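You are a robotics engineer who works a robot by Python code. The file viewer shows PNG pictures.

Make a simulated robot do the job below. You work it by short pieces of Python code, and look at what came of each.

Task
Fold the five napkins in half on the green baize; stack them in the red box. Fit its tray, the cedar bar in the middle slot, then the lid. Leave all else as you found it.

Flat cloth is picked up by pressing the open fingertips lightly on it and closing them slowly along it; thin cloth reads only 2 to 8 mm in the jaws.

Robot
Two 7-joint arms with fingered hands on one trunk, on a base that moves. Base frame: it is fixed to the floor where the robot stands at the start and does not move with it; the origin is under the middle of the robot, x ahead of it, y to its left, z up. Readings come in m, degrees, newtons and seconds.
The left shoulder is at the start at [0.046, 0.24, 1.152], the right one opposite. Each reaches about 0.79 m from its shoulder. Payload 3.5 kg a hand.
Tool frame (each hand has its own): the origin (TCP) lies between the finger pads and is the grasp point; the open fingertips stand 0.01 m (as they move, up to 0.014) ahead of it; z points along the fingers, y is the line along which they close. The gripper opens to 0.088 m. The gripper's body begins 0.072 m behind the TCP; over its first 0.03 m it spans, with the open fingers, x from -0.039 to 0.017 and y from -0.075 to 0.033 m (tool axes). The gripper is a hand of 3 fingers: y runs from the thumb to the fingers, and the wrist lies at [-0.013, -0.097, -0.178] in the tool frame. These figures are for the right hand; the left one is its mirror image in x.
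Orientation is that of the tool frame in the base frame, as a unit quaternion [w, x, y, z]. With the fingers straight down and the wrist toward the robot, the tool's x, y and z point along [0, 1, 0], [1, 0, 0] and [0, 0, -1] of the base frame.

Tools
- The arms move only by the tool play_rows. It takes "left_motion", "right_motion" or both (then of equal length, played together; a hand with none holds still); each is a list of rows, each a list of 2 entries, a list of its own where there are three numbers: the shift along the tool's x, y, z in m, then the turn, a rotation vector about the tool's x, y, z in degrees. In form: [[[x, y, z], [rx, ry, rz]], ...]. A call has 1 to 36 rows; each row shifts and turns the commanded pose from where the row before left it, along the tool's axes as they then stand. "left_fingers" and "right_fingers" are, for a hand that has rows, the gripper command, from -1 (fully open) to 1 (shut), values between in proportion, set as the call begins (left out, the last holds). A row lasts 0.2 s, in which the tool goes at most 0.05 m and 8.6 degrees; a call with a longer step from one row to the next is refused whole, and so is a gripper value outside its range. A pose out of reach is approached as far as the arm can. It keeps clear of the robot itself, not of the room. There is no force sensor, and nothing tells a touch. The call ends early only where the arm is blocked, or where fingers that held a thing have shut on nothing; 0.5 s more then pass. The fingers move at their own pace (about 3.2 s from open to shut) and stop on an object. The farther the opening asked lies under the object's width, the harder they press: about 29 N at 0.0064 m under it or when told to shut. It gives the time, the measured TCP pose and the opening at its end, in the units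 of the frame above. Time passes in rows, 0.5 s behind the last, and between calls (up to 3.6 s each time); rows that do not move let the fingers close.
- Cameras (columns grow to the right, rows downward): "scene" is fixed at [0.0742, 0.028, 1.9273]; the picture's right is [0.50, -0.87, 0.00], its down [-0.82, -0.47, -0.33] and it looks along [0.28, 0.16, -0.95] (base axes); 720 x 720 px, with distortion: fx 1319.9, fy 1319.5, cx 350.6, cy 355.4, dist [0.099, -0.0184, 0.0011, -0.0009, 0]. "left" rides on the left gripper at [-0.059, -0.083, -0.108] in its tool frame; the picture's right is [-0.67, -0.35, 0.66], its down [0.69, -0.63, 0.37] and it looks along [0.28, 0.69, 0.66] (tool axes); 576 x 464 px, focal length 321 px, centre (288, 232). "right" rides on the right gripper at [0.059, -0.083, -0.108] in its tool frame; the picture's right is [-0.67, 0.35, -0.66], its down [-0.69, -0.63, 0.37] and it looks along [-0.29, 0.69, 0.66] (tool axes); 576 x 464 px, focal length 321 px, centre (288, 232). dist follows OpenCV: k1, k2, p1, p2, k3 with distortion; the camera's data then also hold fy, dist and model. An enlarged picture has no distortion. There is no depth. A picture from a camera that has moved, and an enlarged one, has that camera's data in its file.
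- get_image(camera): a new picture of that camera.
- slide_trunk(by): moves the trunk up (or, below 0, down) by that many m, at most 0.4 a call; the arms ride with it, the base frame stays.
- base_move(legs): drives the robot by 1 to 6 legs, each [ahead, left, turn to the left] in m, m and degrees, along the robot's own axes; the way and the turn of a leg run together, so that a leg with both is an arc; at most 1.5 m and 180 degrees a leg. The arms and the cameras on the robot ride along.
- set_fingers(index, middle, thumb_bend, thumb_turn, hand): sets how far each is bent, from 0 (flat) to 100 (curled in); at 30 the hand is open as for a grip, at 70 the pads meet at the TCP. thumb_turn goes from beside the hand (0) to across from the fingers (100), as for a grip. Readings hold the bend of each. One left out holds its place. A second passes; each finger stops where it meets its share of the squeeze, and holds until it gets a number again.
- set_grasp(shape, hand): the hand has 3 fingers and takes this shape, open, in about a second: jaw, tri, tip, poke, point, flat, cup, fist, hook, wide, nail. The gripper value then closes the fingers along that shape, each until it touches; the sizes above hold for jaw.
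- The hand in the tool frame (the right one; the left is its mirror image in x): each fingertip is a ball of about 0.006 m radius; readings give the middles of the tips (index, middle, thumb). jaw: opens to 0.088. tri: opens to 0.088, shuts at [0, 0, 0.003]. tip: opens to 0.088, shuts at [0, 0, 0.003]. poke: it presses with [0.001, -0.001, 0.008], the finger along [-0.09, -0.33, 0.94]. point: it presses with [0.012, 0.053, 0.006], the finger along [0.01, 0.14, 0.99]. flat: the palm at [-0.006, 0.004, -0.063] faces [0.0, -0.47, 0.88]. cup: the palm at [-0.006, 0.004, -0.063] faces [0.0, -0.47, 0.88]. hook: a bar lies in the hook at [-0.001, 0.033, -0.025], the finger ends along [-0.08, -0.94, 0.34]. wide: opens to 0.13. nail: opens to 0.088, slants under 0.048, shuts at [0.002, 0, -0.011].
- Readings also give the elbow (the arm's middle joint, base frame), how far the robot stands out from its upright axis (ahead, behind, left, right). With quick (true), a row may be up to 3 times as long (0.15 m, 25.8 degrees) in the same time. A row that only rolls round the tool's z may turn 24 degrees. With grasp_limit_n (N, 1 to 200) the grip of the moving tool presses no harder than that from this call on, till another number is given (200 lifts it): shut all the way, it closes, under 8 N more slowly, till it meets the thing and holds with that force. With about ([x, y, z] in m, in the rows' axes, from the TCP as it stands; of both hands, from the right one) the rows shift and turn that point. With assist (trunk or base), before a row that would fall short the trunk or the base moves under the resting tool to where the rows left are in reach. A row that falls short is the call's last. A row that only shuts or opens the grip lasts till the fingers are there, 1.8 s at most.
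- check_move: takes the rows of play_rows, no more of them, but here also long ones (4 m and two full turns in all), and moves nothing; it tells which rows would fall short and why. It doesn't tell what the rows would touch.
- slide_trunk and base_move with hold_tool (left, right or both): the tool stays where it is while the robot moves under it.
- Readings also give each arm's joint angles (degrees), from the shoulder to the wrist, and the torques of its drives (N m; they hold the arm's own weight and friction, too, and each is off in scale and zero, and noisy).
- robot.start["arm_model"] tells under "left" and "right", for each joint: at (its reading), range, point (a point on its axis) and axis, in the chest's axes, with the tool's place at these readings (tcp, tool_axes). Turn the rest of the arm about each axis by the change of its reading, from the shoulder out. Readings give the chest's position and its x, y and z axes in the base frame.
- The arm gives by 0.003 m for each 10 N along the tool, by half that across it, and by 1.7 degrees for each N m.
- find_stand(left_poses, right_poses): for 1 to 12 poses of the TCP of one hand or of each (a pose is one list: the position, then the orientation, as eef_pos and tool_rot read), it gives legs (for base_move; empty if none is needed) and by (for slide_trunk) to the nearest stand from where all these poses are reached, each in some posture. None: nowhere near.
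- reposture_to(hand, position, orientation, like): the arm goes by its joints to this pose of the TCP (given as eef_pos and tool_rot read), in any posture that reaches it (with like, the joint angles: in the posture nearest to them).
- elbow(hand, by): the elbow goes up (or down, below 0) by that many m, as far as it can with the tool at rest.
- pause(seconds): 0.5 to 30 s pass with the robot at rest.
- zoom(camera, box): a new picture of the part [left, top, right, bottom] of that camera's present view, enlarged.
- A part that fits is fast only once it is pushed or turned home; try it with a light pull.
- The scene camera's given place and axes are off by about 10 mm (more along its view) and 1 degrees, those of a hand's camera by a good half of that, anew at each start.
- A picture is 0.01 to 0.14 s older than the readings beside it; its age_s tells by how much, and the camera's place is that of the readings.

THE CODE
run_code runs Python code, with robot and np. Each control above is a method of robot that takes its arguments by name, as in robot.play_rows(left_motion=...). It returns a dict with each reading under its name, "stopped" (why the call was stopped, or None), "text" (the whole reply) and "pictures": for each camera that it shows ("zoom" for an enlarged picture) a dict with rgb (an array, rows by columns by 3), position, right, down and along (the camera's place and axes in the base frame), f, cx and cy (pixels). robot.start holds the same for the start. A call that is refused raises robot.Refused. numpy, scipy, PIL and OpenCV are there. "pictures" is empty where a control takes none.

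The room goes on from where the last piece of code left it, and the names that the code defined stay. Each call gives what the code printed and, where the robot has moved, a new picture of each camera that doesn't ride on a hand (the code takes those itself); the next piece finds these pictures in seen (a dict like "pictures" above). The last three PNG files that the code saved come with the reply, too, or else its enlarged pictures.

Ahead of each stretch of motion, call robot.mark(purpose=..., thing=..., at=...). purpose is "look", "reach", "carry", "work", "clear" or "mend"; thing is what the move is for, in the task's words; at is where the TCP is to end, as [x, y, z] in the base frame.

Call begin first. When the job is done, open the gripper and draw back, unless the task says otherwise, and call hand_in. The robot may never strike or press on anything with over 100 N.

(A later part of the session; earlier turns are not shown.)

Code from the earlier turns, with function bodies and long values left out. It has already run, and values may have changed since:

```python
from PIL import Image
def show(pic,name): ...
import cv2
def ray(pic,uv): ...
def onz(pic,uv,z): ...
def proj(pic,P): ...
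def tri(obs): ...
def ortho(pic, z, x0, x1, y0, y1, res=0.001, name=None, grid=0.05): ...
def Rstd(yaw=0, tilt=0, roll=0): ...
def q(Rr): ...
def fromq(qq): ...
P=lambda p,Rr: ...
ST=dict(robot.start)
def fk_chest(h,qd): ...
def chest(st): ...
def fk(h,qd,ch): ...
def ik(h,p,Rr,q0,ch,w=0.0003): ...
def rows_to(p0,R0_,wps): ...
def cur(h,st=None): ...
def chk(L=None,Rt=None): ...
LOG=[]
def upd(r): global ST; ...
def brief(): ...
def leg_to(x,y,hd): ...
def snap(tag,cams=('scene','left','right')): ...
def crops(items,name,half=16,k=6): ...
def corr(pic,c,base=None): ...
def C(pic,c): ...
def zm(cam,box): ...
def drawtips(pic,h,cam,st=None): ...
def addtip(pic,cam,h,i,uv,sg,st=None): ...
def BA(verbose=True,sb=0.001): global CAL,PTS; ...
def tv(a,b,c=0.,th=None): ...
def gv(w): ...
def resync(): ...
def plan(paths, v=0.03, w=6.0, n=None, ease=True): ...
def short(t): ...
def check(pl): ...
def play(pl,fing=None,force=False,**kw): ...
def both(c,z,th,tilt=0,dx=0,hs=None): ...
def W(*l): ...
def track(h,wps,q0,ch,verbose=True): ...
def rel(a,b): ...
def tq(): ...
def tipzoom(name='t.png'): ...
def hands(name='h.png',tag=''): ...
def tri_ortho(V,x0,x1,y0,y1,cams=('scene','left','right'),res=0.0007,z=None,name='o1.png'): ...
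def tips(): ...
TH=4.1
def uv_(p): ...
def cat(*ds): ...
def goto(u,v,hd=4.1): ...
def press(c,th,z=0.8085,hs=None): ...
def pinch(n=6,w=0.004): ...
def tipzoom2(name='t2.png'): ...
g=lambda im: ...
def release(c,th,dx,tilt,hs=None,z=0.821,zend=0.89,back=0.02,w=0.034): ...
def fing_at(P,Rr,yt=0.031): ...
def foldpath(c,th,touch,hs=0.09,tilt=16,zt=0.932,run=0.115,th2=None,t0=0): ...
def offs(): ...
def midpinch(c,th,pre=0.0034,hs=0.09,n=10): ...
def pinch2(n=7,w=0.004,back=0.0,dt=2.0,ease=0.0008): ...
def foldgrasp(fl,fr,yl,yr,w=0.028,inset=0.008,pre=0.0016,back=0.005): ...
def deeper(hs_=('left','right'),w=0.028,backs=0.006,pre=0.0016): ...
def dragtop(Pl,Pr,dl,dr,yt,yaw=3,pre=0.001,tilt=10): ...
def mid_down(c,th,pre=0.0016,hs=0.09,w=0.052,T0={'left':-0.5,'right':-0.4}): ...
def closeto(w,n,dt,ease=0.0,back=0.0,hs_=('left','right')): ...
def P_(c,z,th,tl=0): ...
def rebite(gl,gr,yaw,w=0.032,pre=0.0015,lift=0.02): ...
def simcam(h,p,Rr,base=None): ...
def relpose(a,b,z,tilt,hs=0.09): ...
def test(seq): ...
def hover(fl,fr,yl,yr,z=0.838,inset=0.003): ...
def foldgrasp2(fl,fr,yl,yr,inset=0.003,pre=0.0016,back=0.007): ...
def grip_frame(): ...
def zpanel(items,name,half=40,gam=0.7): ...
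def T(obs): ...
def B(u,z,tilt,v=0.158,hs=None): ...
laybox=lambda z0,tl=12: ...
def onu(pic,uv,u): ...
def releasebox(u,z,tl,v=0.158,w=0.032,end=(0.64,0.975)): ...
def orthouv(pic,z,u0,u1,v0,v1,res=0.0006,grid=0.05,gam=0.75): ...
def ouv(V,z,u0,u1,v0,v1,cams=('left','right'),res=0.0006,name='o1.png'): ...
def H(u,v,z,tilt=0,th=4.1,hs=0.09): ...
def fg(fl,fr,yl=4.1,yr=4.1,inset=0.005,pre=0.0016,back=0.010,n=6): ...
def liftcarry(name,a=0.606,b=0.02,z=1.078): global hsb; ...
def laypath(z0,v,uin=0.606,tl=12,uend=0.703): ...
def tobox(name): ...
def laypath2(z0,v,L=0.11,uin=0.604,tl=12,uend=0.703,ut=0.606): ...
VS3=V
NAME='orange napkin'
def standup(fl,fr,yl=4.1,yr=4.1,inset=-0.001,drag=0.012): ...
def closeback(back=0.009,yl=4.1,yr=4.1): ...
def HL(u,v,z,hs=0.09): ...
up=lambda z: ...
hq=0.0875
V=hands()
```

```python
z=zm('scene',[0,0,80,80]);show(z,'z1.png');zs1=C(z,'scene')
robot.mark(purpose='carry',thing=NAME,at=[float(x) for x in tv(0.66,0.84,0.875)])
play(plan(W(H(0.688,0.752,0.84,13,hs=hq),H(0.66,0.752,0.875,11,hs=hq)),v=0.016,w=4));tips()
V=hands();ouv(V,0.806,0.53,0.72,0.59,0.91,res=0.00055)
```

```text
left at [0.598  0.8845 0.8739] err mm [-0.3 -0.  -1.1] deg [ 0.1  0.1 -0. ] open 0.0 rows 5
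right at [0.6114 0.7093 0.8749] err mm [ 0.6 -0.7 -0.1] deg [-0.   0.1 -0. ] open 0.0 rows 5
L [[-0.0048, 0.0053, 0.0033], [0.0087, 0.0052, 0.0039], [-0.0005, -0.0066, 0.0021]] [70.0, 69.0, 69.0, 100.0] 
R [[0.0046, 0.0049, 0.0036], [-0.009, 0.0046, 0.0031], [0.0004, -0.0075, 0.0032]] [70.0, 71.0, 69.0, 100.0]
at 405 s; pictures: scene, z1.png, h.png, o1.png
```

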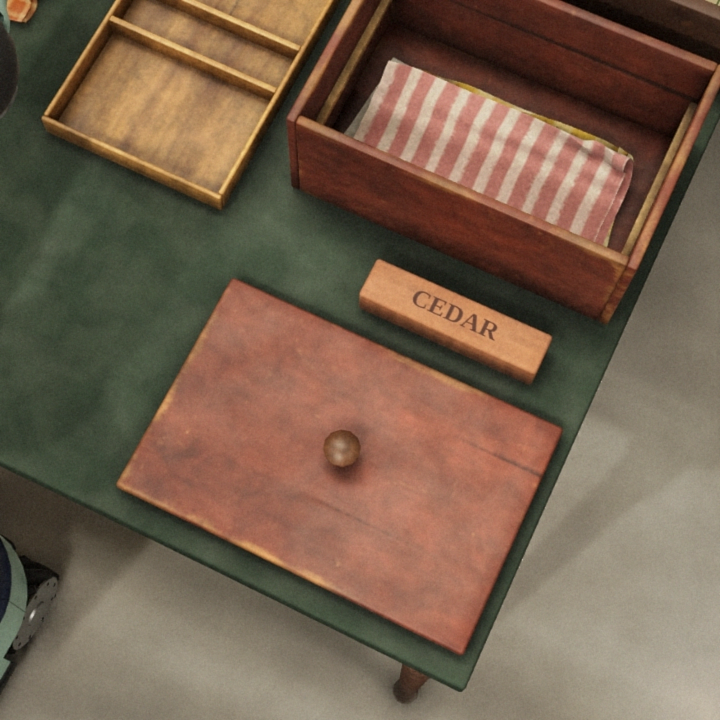

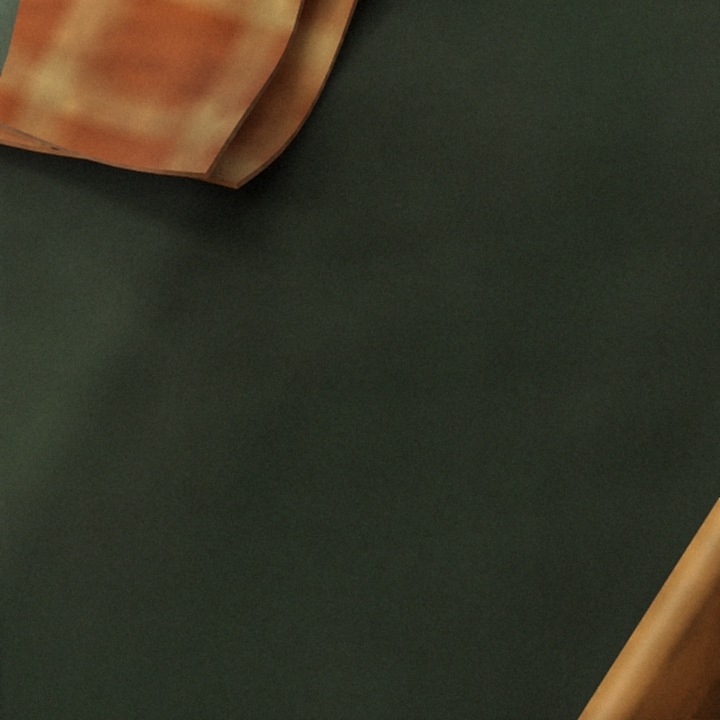

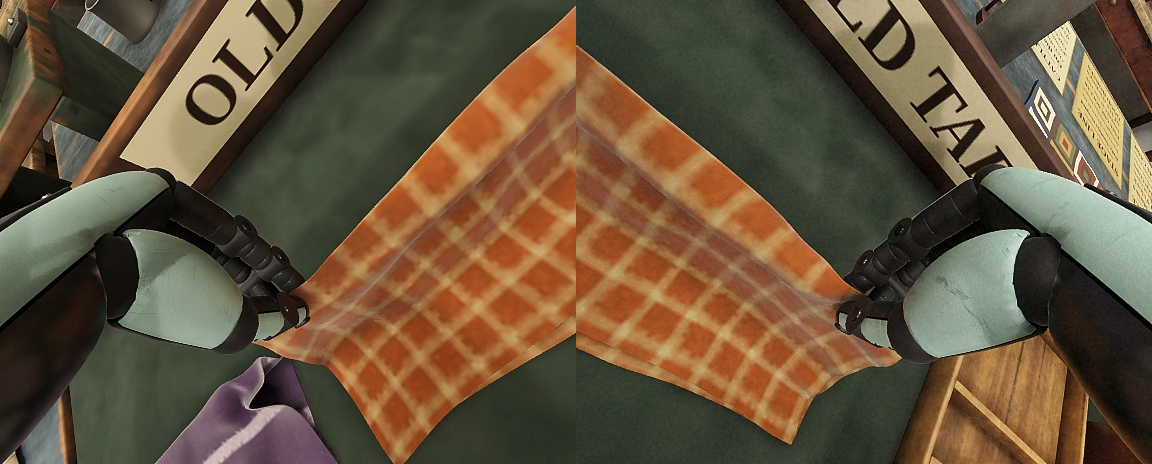

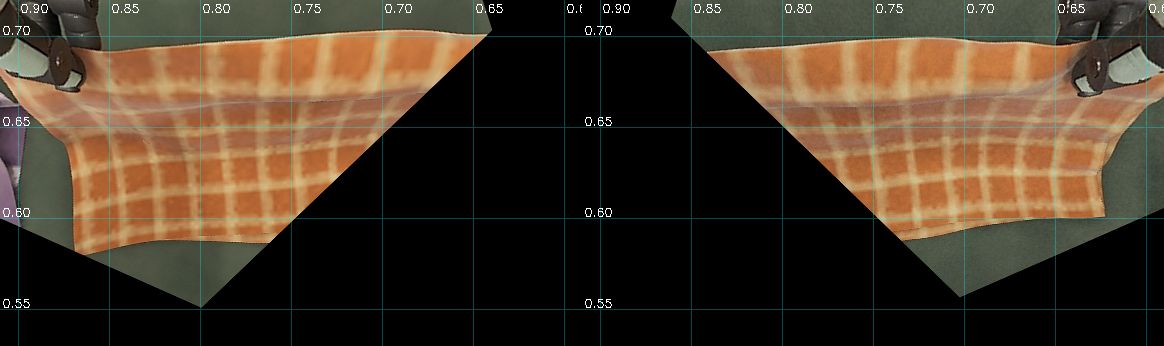

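```python
hsb=hq
carry=relpose(0.606,0.02,1.078,0,hsb)
robot.mark(purpose='carry',thing=NAME,at=[float(x) for x in carry['left'][0]])
play(plan(W(H(0.625,0.751,0.93,7,hs=hq),H(0.60,0.745,1.0,2,hs=hq),carry),v=0.022,w=4));tips()
V=hands()
```

```text
left at [0.5304 0.8652 1.0775] err mm [-0.8 -0.4 -0.5] deg [-0.1  0.1  0.1] open 0.0 rows 12
right at [0.5434 0.6902 1.0781] err mm [-0.3 -0.8  0.1] deg [-0.2  0.1  0.1] open 0.0 rows 12
L [[-0.0048, 0.0053, 0.0033], [0.0087, 0.0052, 0.0039], [-0.0005, -0.0066, 0.0021]] [70.0, 69.0, 69.0, 100.0] 
R [[0.0046, 0.0049, 0.0036], [-0.009, 0.0046, 0.0031], [0.0004, -0.0075, 0.0032]] [70.0, 71.0, 69.0, 100.0]
at 408 s; pictures: scene, h.png
```

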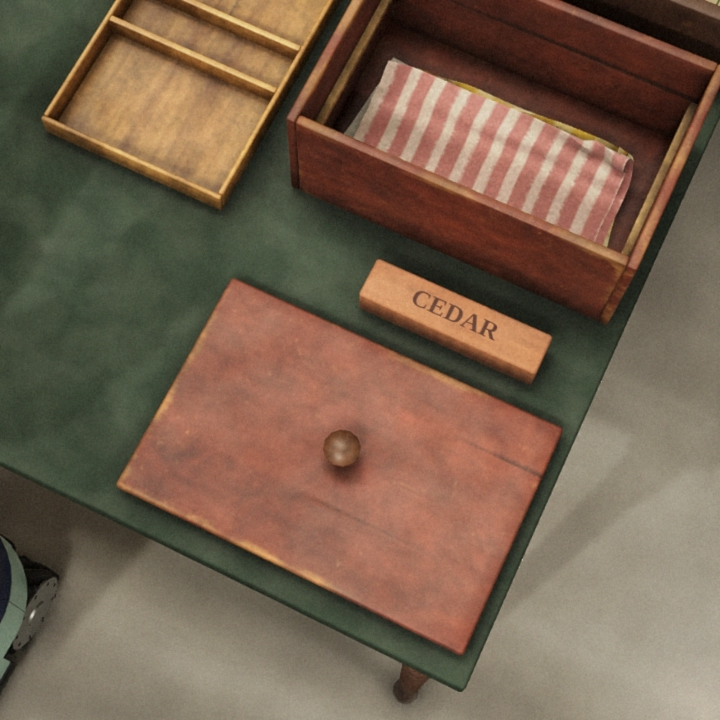

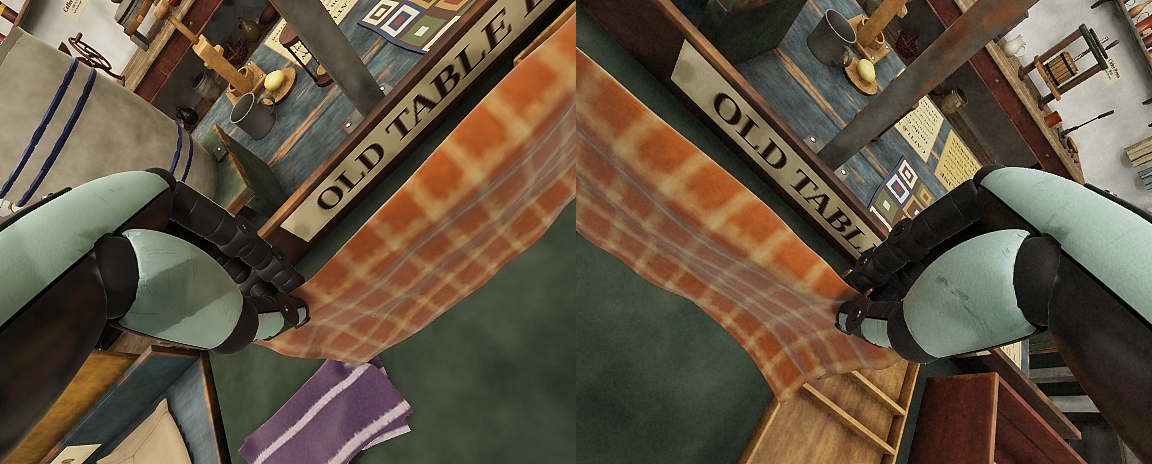

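```python
V,zs=tobox(NAME)
# stack height from the earlier stereo pair over the pink napkin
Lx=C(VS3['left'],'left');Rx=C(VS3['right'],'right')
best=[]
for u in (0.62,0.66,0.70):
    sc=[]
    zsr=np.arange(0.81,0.86,0.001)
    for z in zsr:
        a=orthouv(Lx,z,u-0.008,u+0.008,0.15,0.19,0.0005,grid=10)[8:,:,1].astype(float);b=orthouv(Rx,z,u-0.008,u+0.008,0.15,0.19,0.0005,grid=10)[8:,:,1].astype(float)
        sc.append(np.corrcoef(a.ravel(),b.ravel())[0,1])
    print(u,[(round(zsr[i],3),round(sc[i],2)) for i in range(1,len(sc)-1) if sc[i]>sc[i-1] and sc[i]>sc[i+1]])
```

```text
base [-0.0124, 0.1398, 3.9] [-0.0024  0.1403]
[0.6026 0.2519] [0.603 0.077] 1.0773
0.62 [(np.float64(0.816), np.float64(0.28)), (np.float64(0.824), np.float64(0.29))]
0.66 [(np.float64(0.821), np.float64(0.98))]
0.7 [(np.float64(0.837), np.float64(0.97))]
at 412 s; pictures: scene, h.png, z1.png
```

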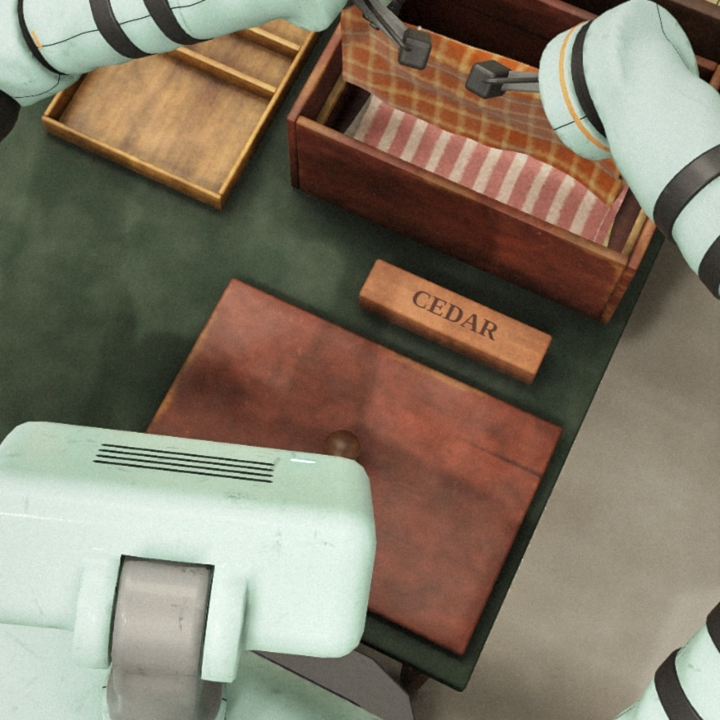

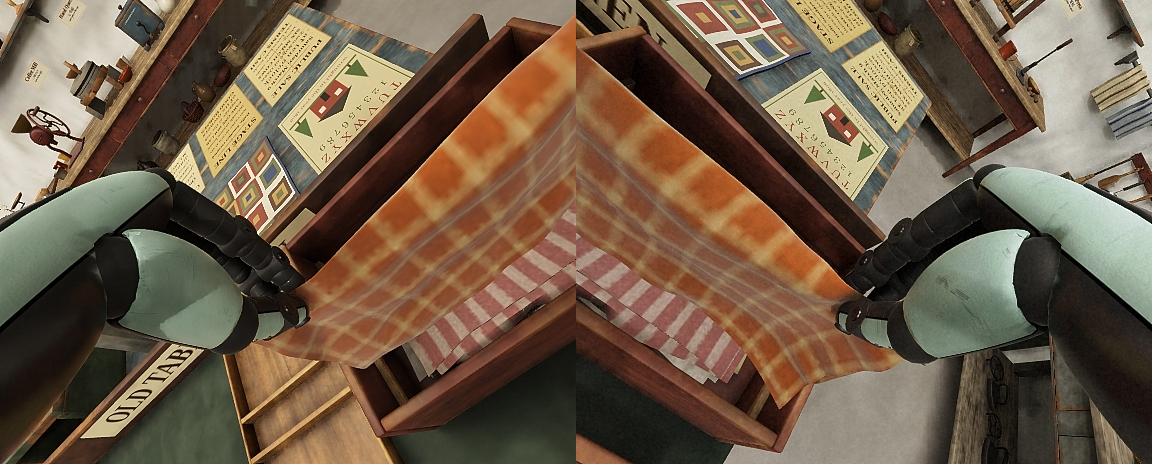

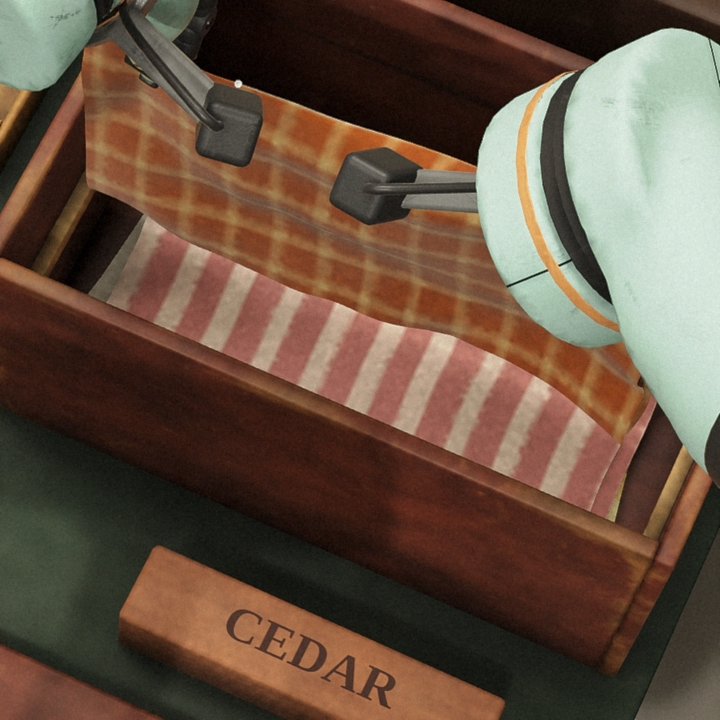

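```python
Sx=C(V['scene'],'scene');Lx=C(V['left'],'left');Rx=C(V['right'],'right')
T([(Rx,(205,407)),(zs,(622,443))]);T([(Lx,(365,368)),(zs,(88,188))]);T([(Lx,(512,258)),(Rx,(72,273)),(zs,(372,320))])
```

```text
u,v,z [0.5778 0.0383 0.9788] [0.0028, 0.0028]
u,v,z [0.5898 0.2735 0.9819] [0.0001, 0.0001]
u,v,z [0.6097 0.1552 0.9284] [0.0041, 0.002, 0.0047]
at 412 s; pictures: none, as the robot has not moved
```

```python
robot.mark(purpose='carry',thing=NAME,at=[float(x) for x in tv(0.705,0.253,0.855)])
v=0.166
play(plan(W(B(0.612,1.045,0,v),B(0.609,1.0,0,v),B(0.592,0.957,1,v),B(0.600,0.936,2,v),B(0.644,0.898,6,v),B(0.682,0.87,10,v),B(0.705,0.855,12,v)),v=0.02,w=4));tips()
V=hands();ouv(V,0.828,0.55,0.78,-0.01,0.33)
```

```text
left at [0.6852 0.3015 0.8552] err mm [ 0.1 -1.8  0.2] deg [ 0.  -0.1 -0.1] open 0.0 rows 17
right at [0.699  0.1273 0.8552] err mm [ 1.4 -1.4  0.2] deg [ 0.1 -0.1 -0.1] open 0.0 rows 17
L [[-0.0048, 0.0053, 0.0033], [0.0087, 0.0052, 0.0039], [-0.0005, -0.0066, 0.0021]] [70.0, 69.0, 69.0, 100.0] 
R [[0.0046, 0.0049, 0.0036], [-0.009, 0.0046, 0.0031], [0.0004, -0.0075, 0.0032]] [70.0, 71.0, 69.0, 100.0]
at 416 s; pictures: scene, h.png, o1.png
```

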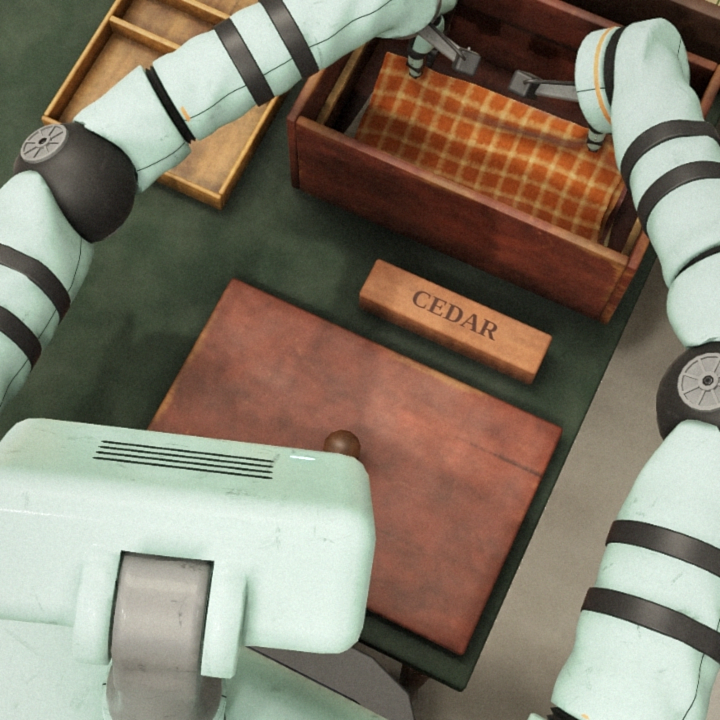

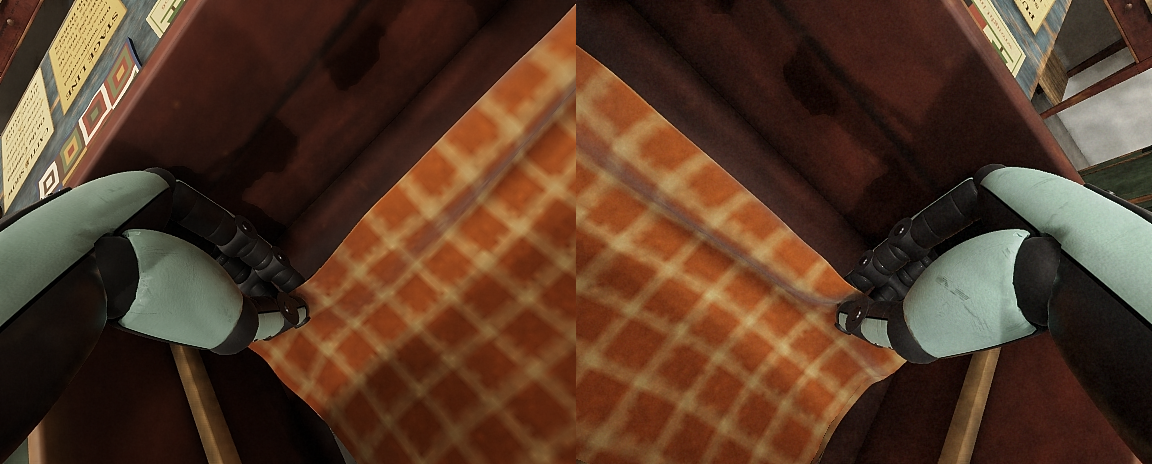

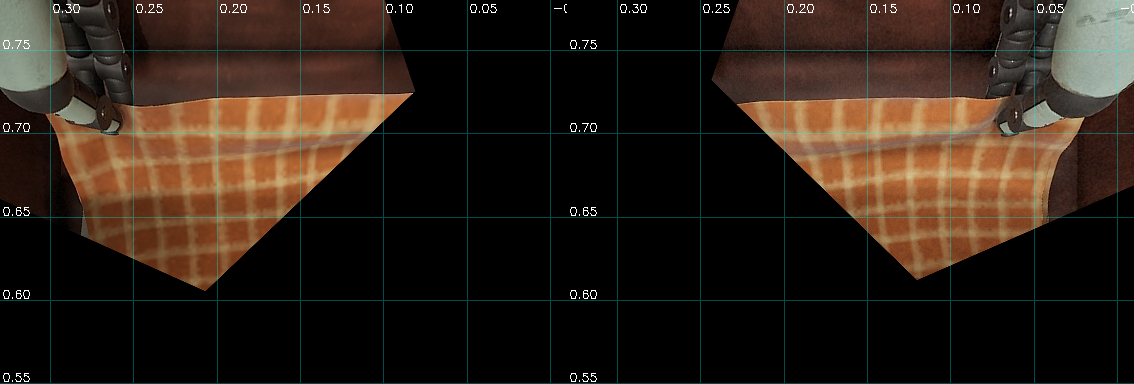

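```python
robot.mark(purpose='clear',thing=NAME,at=[float(x) for x in tv(0.64,0.253,0.975)])
a=B(0.706,0.851,11,v)
pl=plan(W(B(0.706,0.851,11,v),B(0.709,0.856,8,v),B(0.711,0.875,3,v),B(0.692,0.92,0,v),B(0.64,0.975,0,v)),v=0.019,w=4)
play({h:[a[h]]*2+pl[h] for h in pl},fing=gv(0.034))
V=hands();ouv(V,0.83,0.55,0.78,-0.01,0.33);VS4=V
```

```text
left at [0.6205 0.2972 0.9749] err mm [ 0.3 -1.4 -0.1] deg [ 0.2 -0.1  0. ] open 0.0319 rows 13
right at [0.6327 0.1223 0.9746] err mm [-0.  -1.8 -0.4] deg [-0.2  0.2 -0.2] open 0.0319 rows 13
at 419 s; pictures: scene, h.png, o1.png
```

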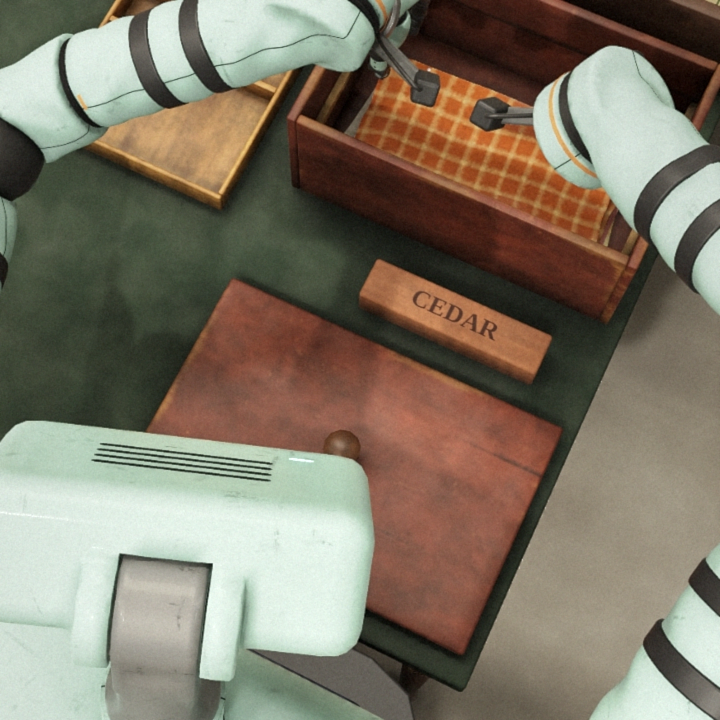

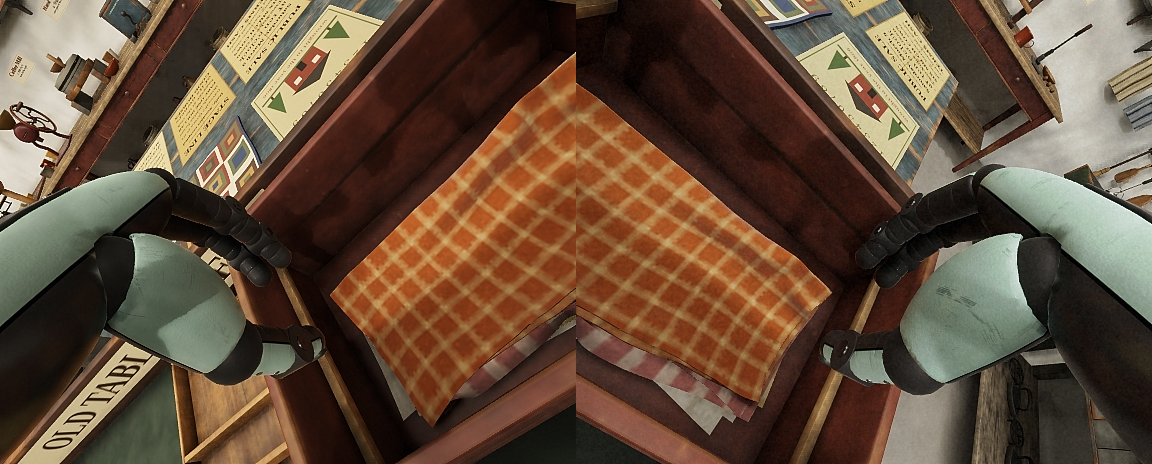

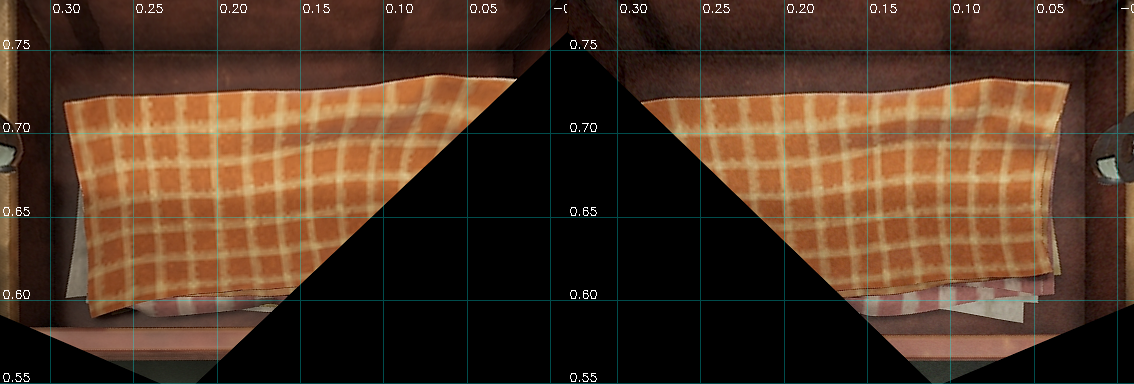

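```python
c=[(i,np.round(np.r_[uv_(o['st']['left_eef_pos']),o['st']['left_eef_pos'][2]],3).tolist(),np.round(np.r_[uv_(o['st']['left_elbow']),o['st']['left_elbow'][2]],3).tolist()) for i,o in enumerate(LOG) if 'left' in o and uv_(o['st']['left_eef_pos'])[1]>1.0]
for x in c: print(x)
```

```text
(65, [0.449, 1.116, 0.908], [0.218, 1.329, 0.932])
(66, [0.675, 1.109, 0.812], [0.312, 1.248, 0.996])
(67, [0.681, 1.109, 0.81], [0.317, 1.241, 1.003])
(68, [0.674, 1.109, 0.812], [0.307, 1.252, 0.991])
(69, [0.648, 1.112, 0.889], [0.309, 1.274, 1.002])
(70, [0.542, 1.12, 0.944], [0.275, 1.313, 0.975])
(71, [0.65, 1.119, 0.821], [0.32, 1.244, 1.009])
(72, [0.581, 1.12, 0.889], [0.273, 1.305, 0.97])
(73, [0.379, 1.115, 0.848], [0.145, 1.348, 0.902])
(74, [0.378, 1.114, 0.809], [0.13, 1.358, 0.903])
(75, [0.377, 1.113, 0.81], [0.128, 1.359, 0.903])
(76, [0.377, 1.114, 0.811], [0.128, 1.359, 0.903])
(77, [0.377, 1.114, 0.811], [0.128, 1.359, 0.903])
(78, [0.373, 1.114, 0.87], [0.154, 1.323, 0.894])
(79, [0.341, 1.115, 0.957], [0.27, 1.393, 1.053])
(80, [0.488, 1.115, 0.82], [0.241, 1.32, 0.945])
(81, [0.476, 1.116, 0.88], [0.221, 1.338, 0.939])
(82, [0.423, 1.115, 0.885], [0.223, 1.338, 0.941])
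(83, [0.465, 1.116, 0.815], [0.211, 1.328, 0.926])
(84, [0.51, 1.114, 0.84], [0.222, 1.331, 0.935])
(85, [0.498, 1.115, 0.811], [0.201, 1.336, 0.924])
(86, [0.498, 1.115, 0.811], [0.201, 1.336, 0.924])
(87, [0.577, 1.074, 1.085], [0.346, 1.262, 1.078])
at 419 s; pictures: none, as the robot has not moved
```

```python
Image.fromarray(np.vstack([np.hstack([g(LOG[i]['left']['rgb']) for i in (79,87)]),np.hstack([g(LOG[i]['left']['rgb']) for i in (70,81)])])).save('z1.png')
```

```text
at 419 s; pictures: z1.png
```

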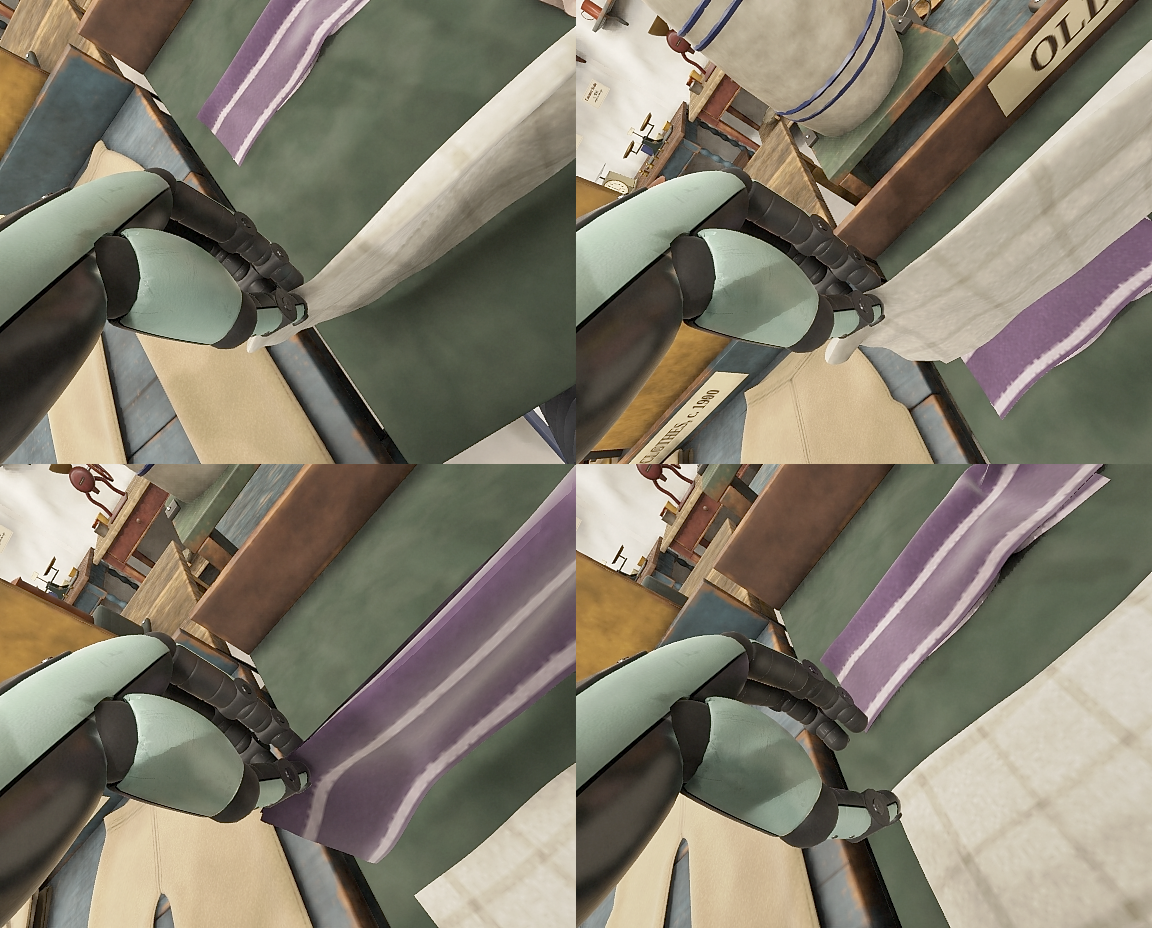

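```python
x=T([(C(LOG[70]['left'],'left'),(163,430)),(C(LOG[81]['left'],'left'),(108,374))])
assert x[2]<0.82
NAME='purple napkin'
robot.mark(purpose='reach',thing=NAME,at=[float(x) for x in tv(0.65,1.115,0.868)])
goto(-0.008,0.968)
play(plan(W(H(0.65,1.025,0.868,th=5.5)),v=0.026,w=4),fing=gv(0.024))
print(uv_(ST['left_elbow']),ST['left_elbow'],ST['right_elbow']);tips()
V=hands();ouv(V,0.804,0.53,0.73,0.87,1.19,res=0.00055);VU=V
Zy=zpanel([('left',(370,290)),('right',(210,290))],'z1.png',half=80,gam=0.7)
```

```text
u,v,z [0.6301 1.4273 0.8073] [0.0001, 0.0001]
base [-0.0776, 0.9759, 4.4] [-0.0076  0.979 ]
left at [0.5662 1.1577 0.8682] err mm [-0.2 -0.7  0.2] deg [-0.2 -0.1  0. ] open 0.0239 rows 5
right at [0.5839 0.9786 0.8684] err mm [ 0.2 -0.7  0.4] deg [-0.1  0.1 -0.1] open 0.0236 rows 5
[0.358  1.3298] [0.262, 1.352, 0.975] [0.335, 0.7421, 1.17]
L [[-0.0047, 0.0173, 0.0028], [0.0086, 0.0188, 0.0039], [-0.0002, -0.0179, 0.0027]] [60.0, 59.0, 59.0, 100.0] 
R [[0.006, 0.0173, 0.0034], [-0.0087, 0.0175, 0.0042], [-0.0001, -0.0184, 0.0032]] [59.0, 59.0, 59.0, 100.0]
at 425 s; pictures: scene, h.png, o1.png, z1.png
```

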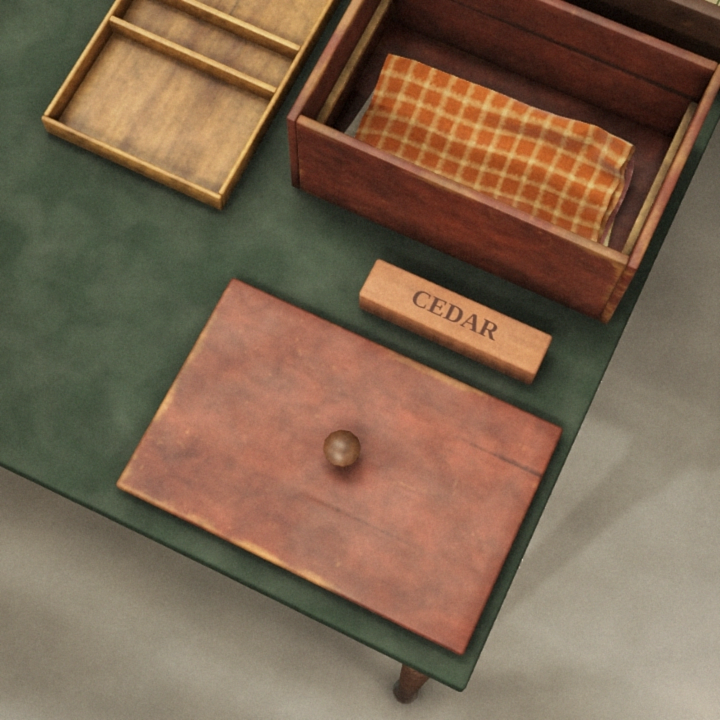

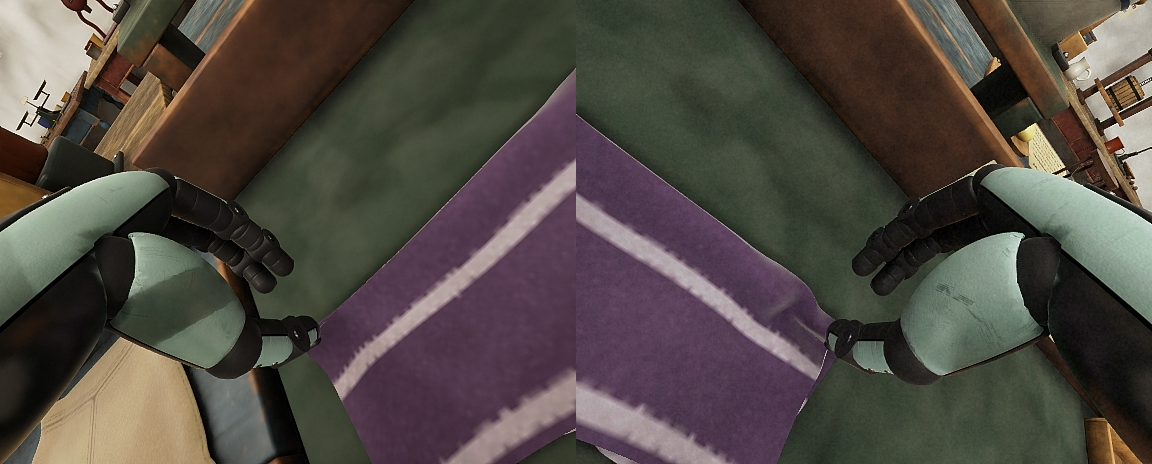

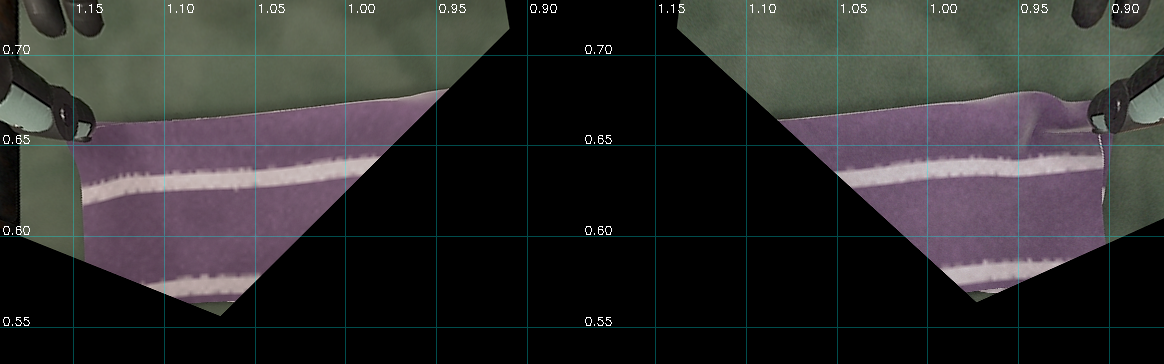

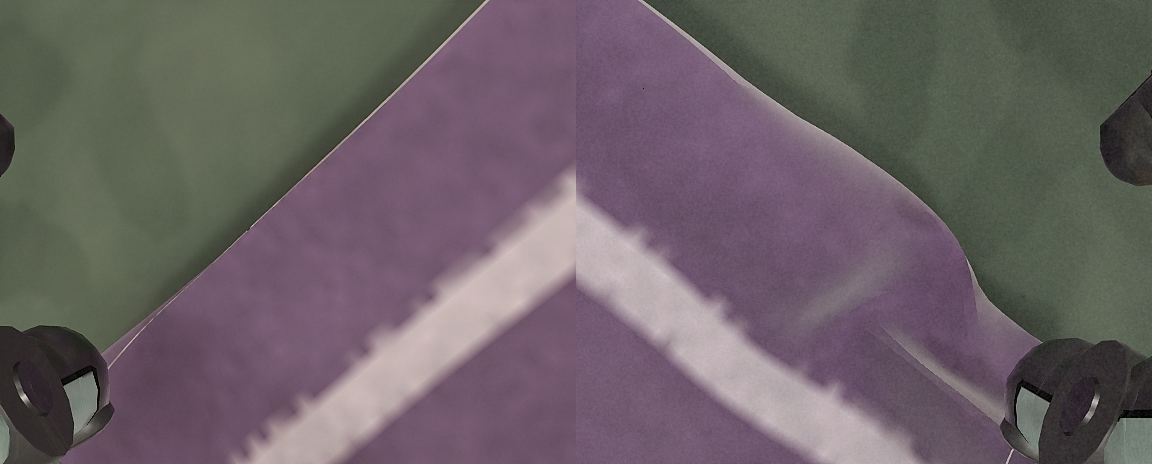

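```python
idx=[i for i,o in enumerate(LOG) if 'left' in o and 0.8<uv_(o['st']['left_eef_pos'])[1]<0.86 and i>88]
print([(i,np.round(np.r_[uv_(LOG[i]['st']['left_eef_pos']),LOG[i]['st']['left_eef_pos'][2]],3).tolist()) for i in idx])
sel=[idx[k] for k in (-2,-3,-5,-6)]
Image.fromarray(np.vstack([np.hstack([g(cv2.resize(LOG[i]['left']['rgb'][324:464,160:400],None,fx=3,fy=3,interpolation=cv2.INTER_CUBIC)) for i in sel[k:k+2]]) for k in (0,2)])).save('z1.png')
Image.fromarray(np.hstack([g(cv2.resize(LOG[i]['right']['rgb'][40:240,240:420],None,fx=4,fy=4,interpolation=cv2.INTER_CUBIC)) for i in (83,86)])).save('z2.png')
```

```text
[(99, [0.428, 0.837, 0.868]), (100, [0.436, 0.838, 0.811]), (101, [0.562, 0.824, 1.078]), (105, [0.615, 0.836, 0.868]), (106, [0.624, 0.838, 0.812]), (107, [0.616, 0.838, 0.81]), (108, [0.591, 0.827, 1.078]), (109, [0.614, 0.838, 0.867]), (110, [0.614, 0.838, 0.868]), (111, [0.614, 0.838, 0.868]), (112, [0.584, 0.84, 0.889]), (113, [0.599, 0.837, 0.862]), (114, [0.599, 0.838, 0.862]), (115, [0.595, 0.84, 0.914]), (116, [0.584, 0.84, 0.999]), (117, [0.617, 0.839, 0.862]), (118, [0.7, 0.839, 0.821]), (119, [0.66, 0.839, 0.874]), (120, [0.591, 0.825, 1.078])]
at 425 s; pictures: z1.png, z2.png
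```

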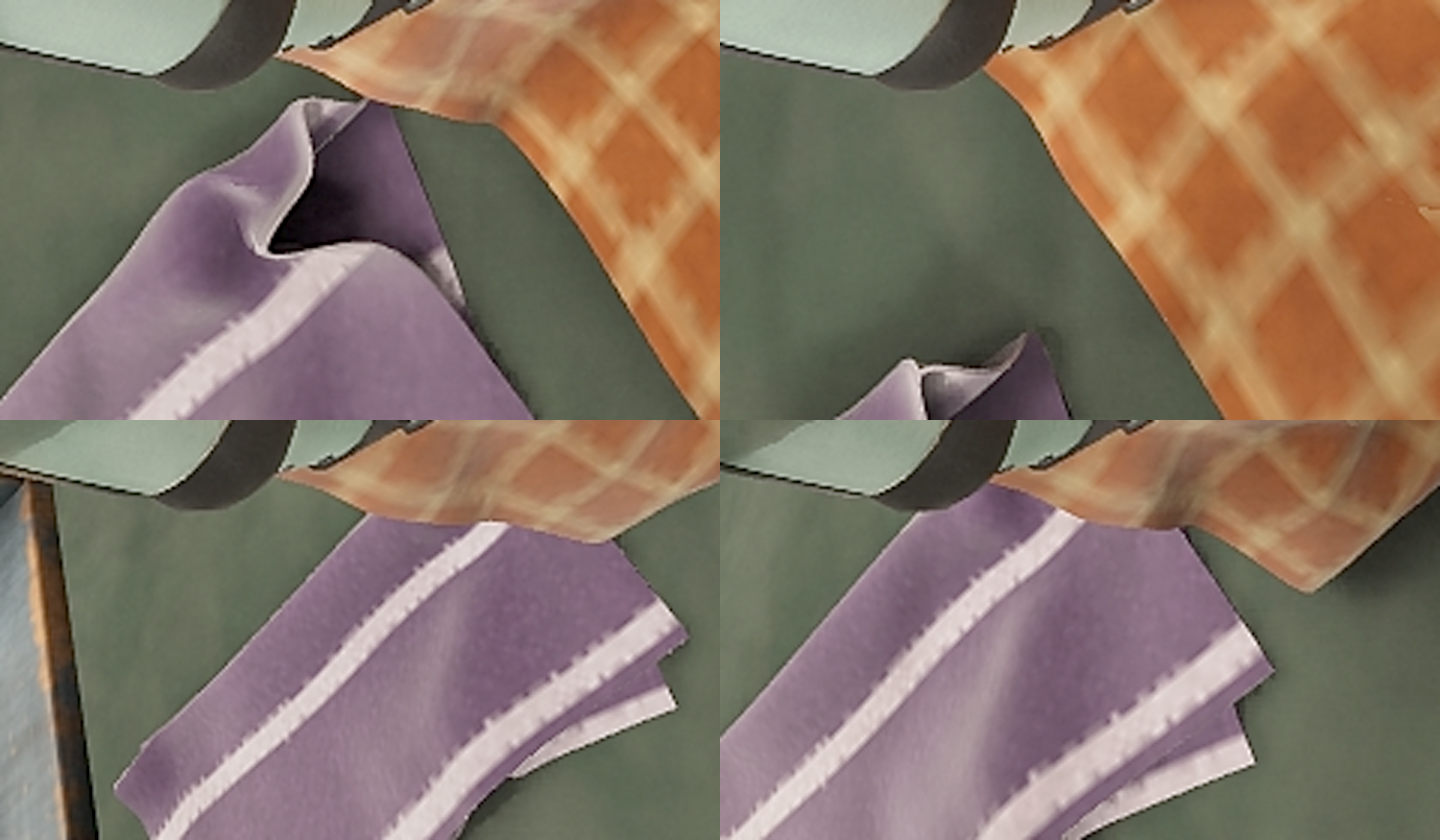

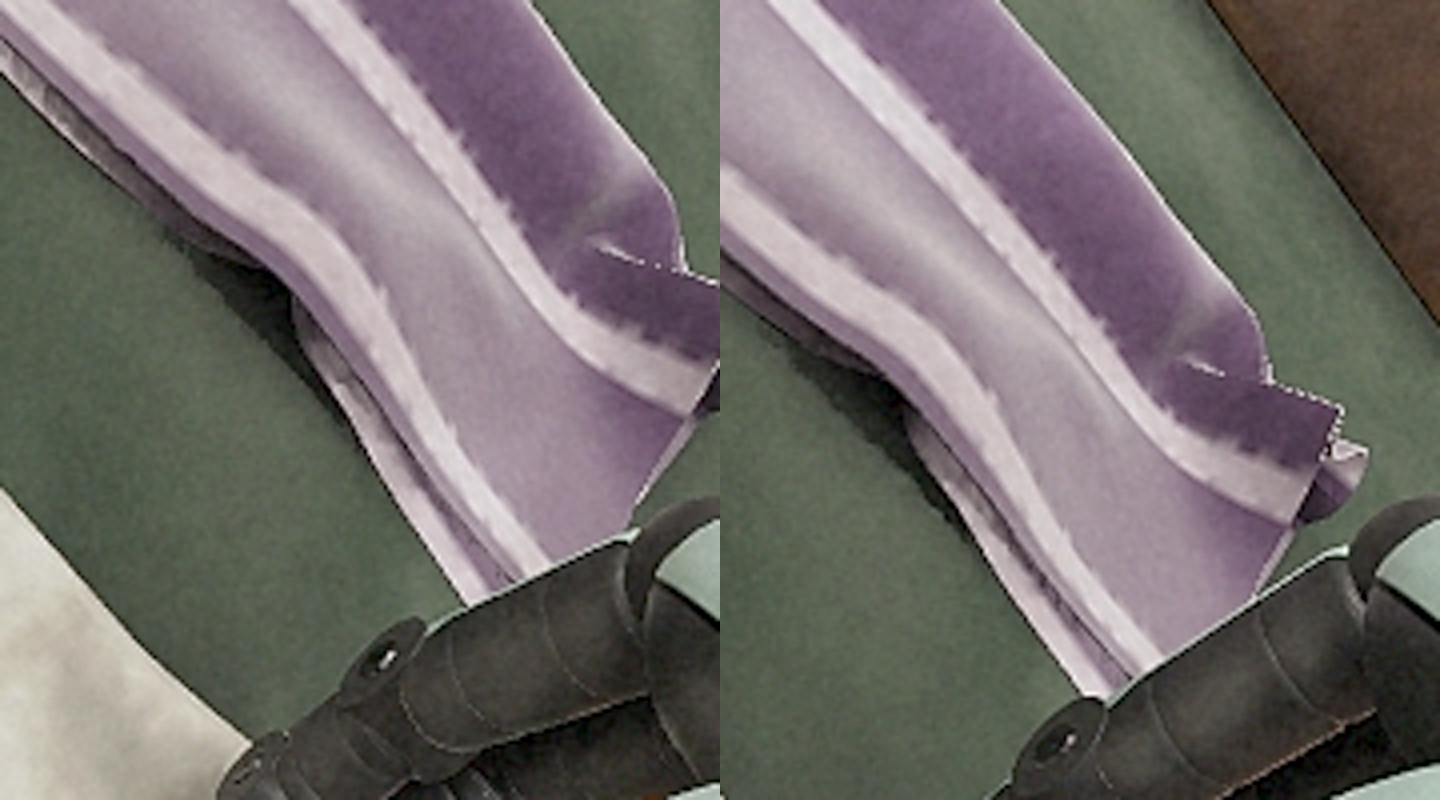

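```python
def prof(pics,v,name):
    # for a plane v=const, paint each camera's view; lines along v show as rays whose crossings give (u,z)
    us=np.arange(0.53,0.70,0.0003);zs_=np.arange(0.85,0.79,-0.0003);U,Z=np.meshgrid(us,zs_);t=np.radians(TH)
    P=np.stack([(U*np.cos(t)-v*np.sin(t)).ravel(),(U*np.sin(t)+v*np.cos(t)).ravel(),Z.ravel()],1);ims=[]
    for pic in pics:
        m=proj(pic,P).astype(np.float32).reshape(U.shape+(2,));ims.append(g(cv2.remap(np.ascontiguousarray(pic['rgb']),m[...,0],m[...,1],cv2.INTER_CUBIC)))
    im=np.mean(ims,0).astype(np.uint8)
    for u in np.arange(0.54,0.70,0.02):
        c=int((u-0.53)/0.0003);cv2.line(im,(c,0),(c,8),(0,255,255),1);cv2.putText(im,'%.2f'%u,(c-12,20),0,0.4,(255,255,255),1)
    for z in np.arange(0.80,0.85,0.01):
        r=int((0.85-z)/0.0003);cv2.line(im,(0,r),(im.shape[1],r),(0,160,160),1);cv2.putText(im,'%.2f'%z,(2,r-2),0,0.4,(255,255,255),1)
    cv2.putText(im,name,(480,190),0,0.5,(255,255,0),1)
    return im
a=[prof([C(VU['left'],'left'),C(LOG[86]['left'],'left')],v,'v=%.3f'%v) for v in (1.113,1.05)]+[prof([C(VU['right'],'right'),C(LOG[86]['right'],'right')],v,'v=%.3f'%v) for v in (0.99,0.94)]
Image.fromarray(np.vstack([np.hstack(a[:2]),np.hstack(a[2:])])).save('z1.png')
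```

```text
at 425 s; pictures: z1.png
```

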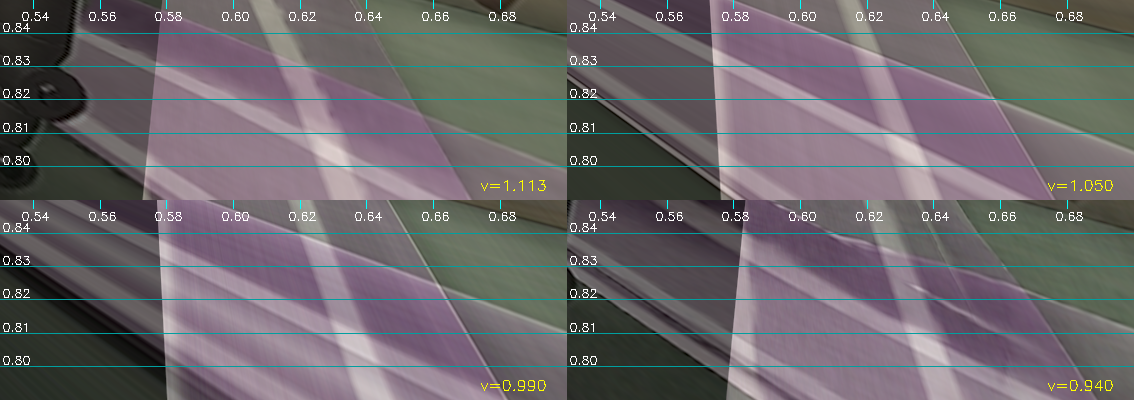

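```python
robot.mark(purpose='work',thing=NAME,at=[float(x) for x in tv(0.522,1.113,0.814)])
dragtop(tv(0.584,1.113)[:2],tv(0.596,0.935)[:2],tv(-0.046,0)[:2],tv(-0.046,0)[:2],0.018,yaw=5,pre=0.001,tilt=10)
V=hands();ouv(V,0.804,0.50,0.72,0.87,1.19,res=0.00055)
```

```text
left at [0.4856 1.1507 0.8146] err mm [-0.5 -0.4  1.7] deg [ 0.3 -0.1  0. ] open 0.0239 rows 9
right at [0.5104 0.9736 0.8145] err mm [ 0.1 -0.8  1.8] deg [ 0.  -0.  -0.2] open 0.0236 rows 9
tq L [11.96, 3.34, 4.74, 1.02, 0.04, 0.0, 0.04] R [12.27, 2.94, 4.23, -1.35, 0.02, 0.06, 0.09]
left at [0.4407 1.1476 0.8138] err mm [ 0.5 -0.3  0.9] deg [ 0.1 -0.1  0.2] open 0.0247 rows 6
right at [0.4654 0.9713 0.8141] err mm [0.9 0.2 1.4] deg [ 0.1 -0.2 -0.2] open 0.0232 rows 6
tq L [11.22, 3.78, 4.0, 1.06, 0.41, 0.03, 0.07] R [10.76, 1.88, 4.2, -0.37, 0.4, 0.08, -0.01]
at 429 s; pictures: scene, h.png, o1.png
```

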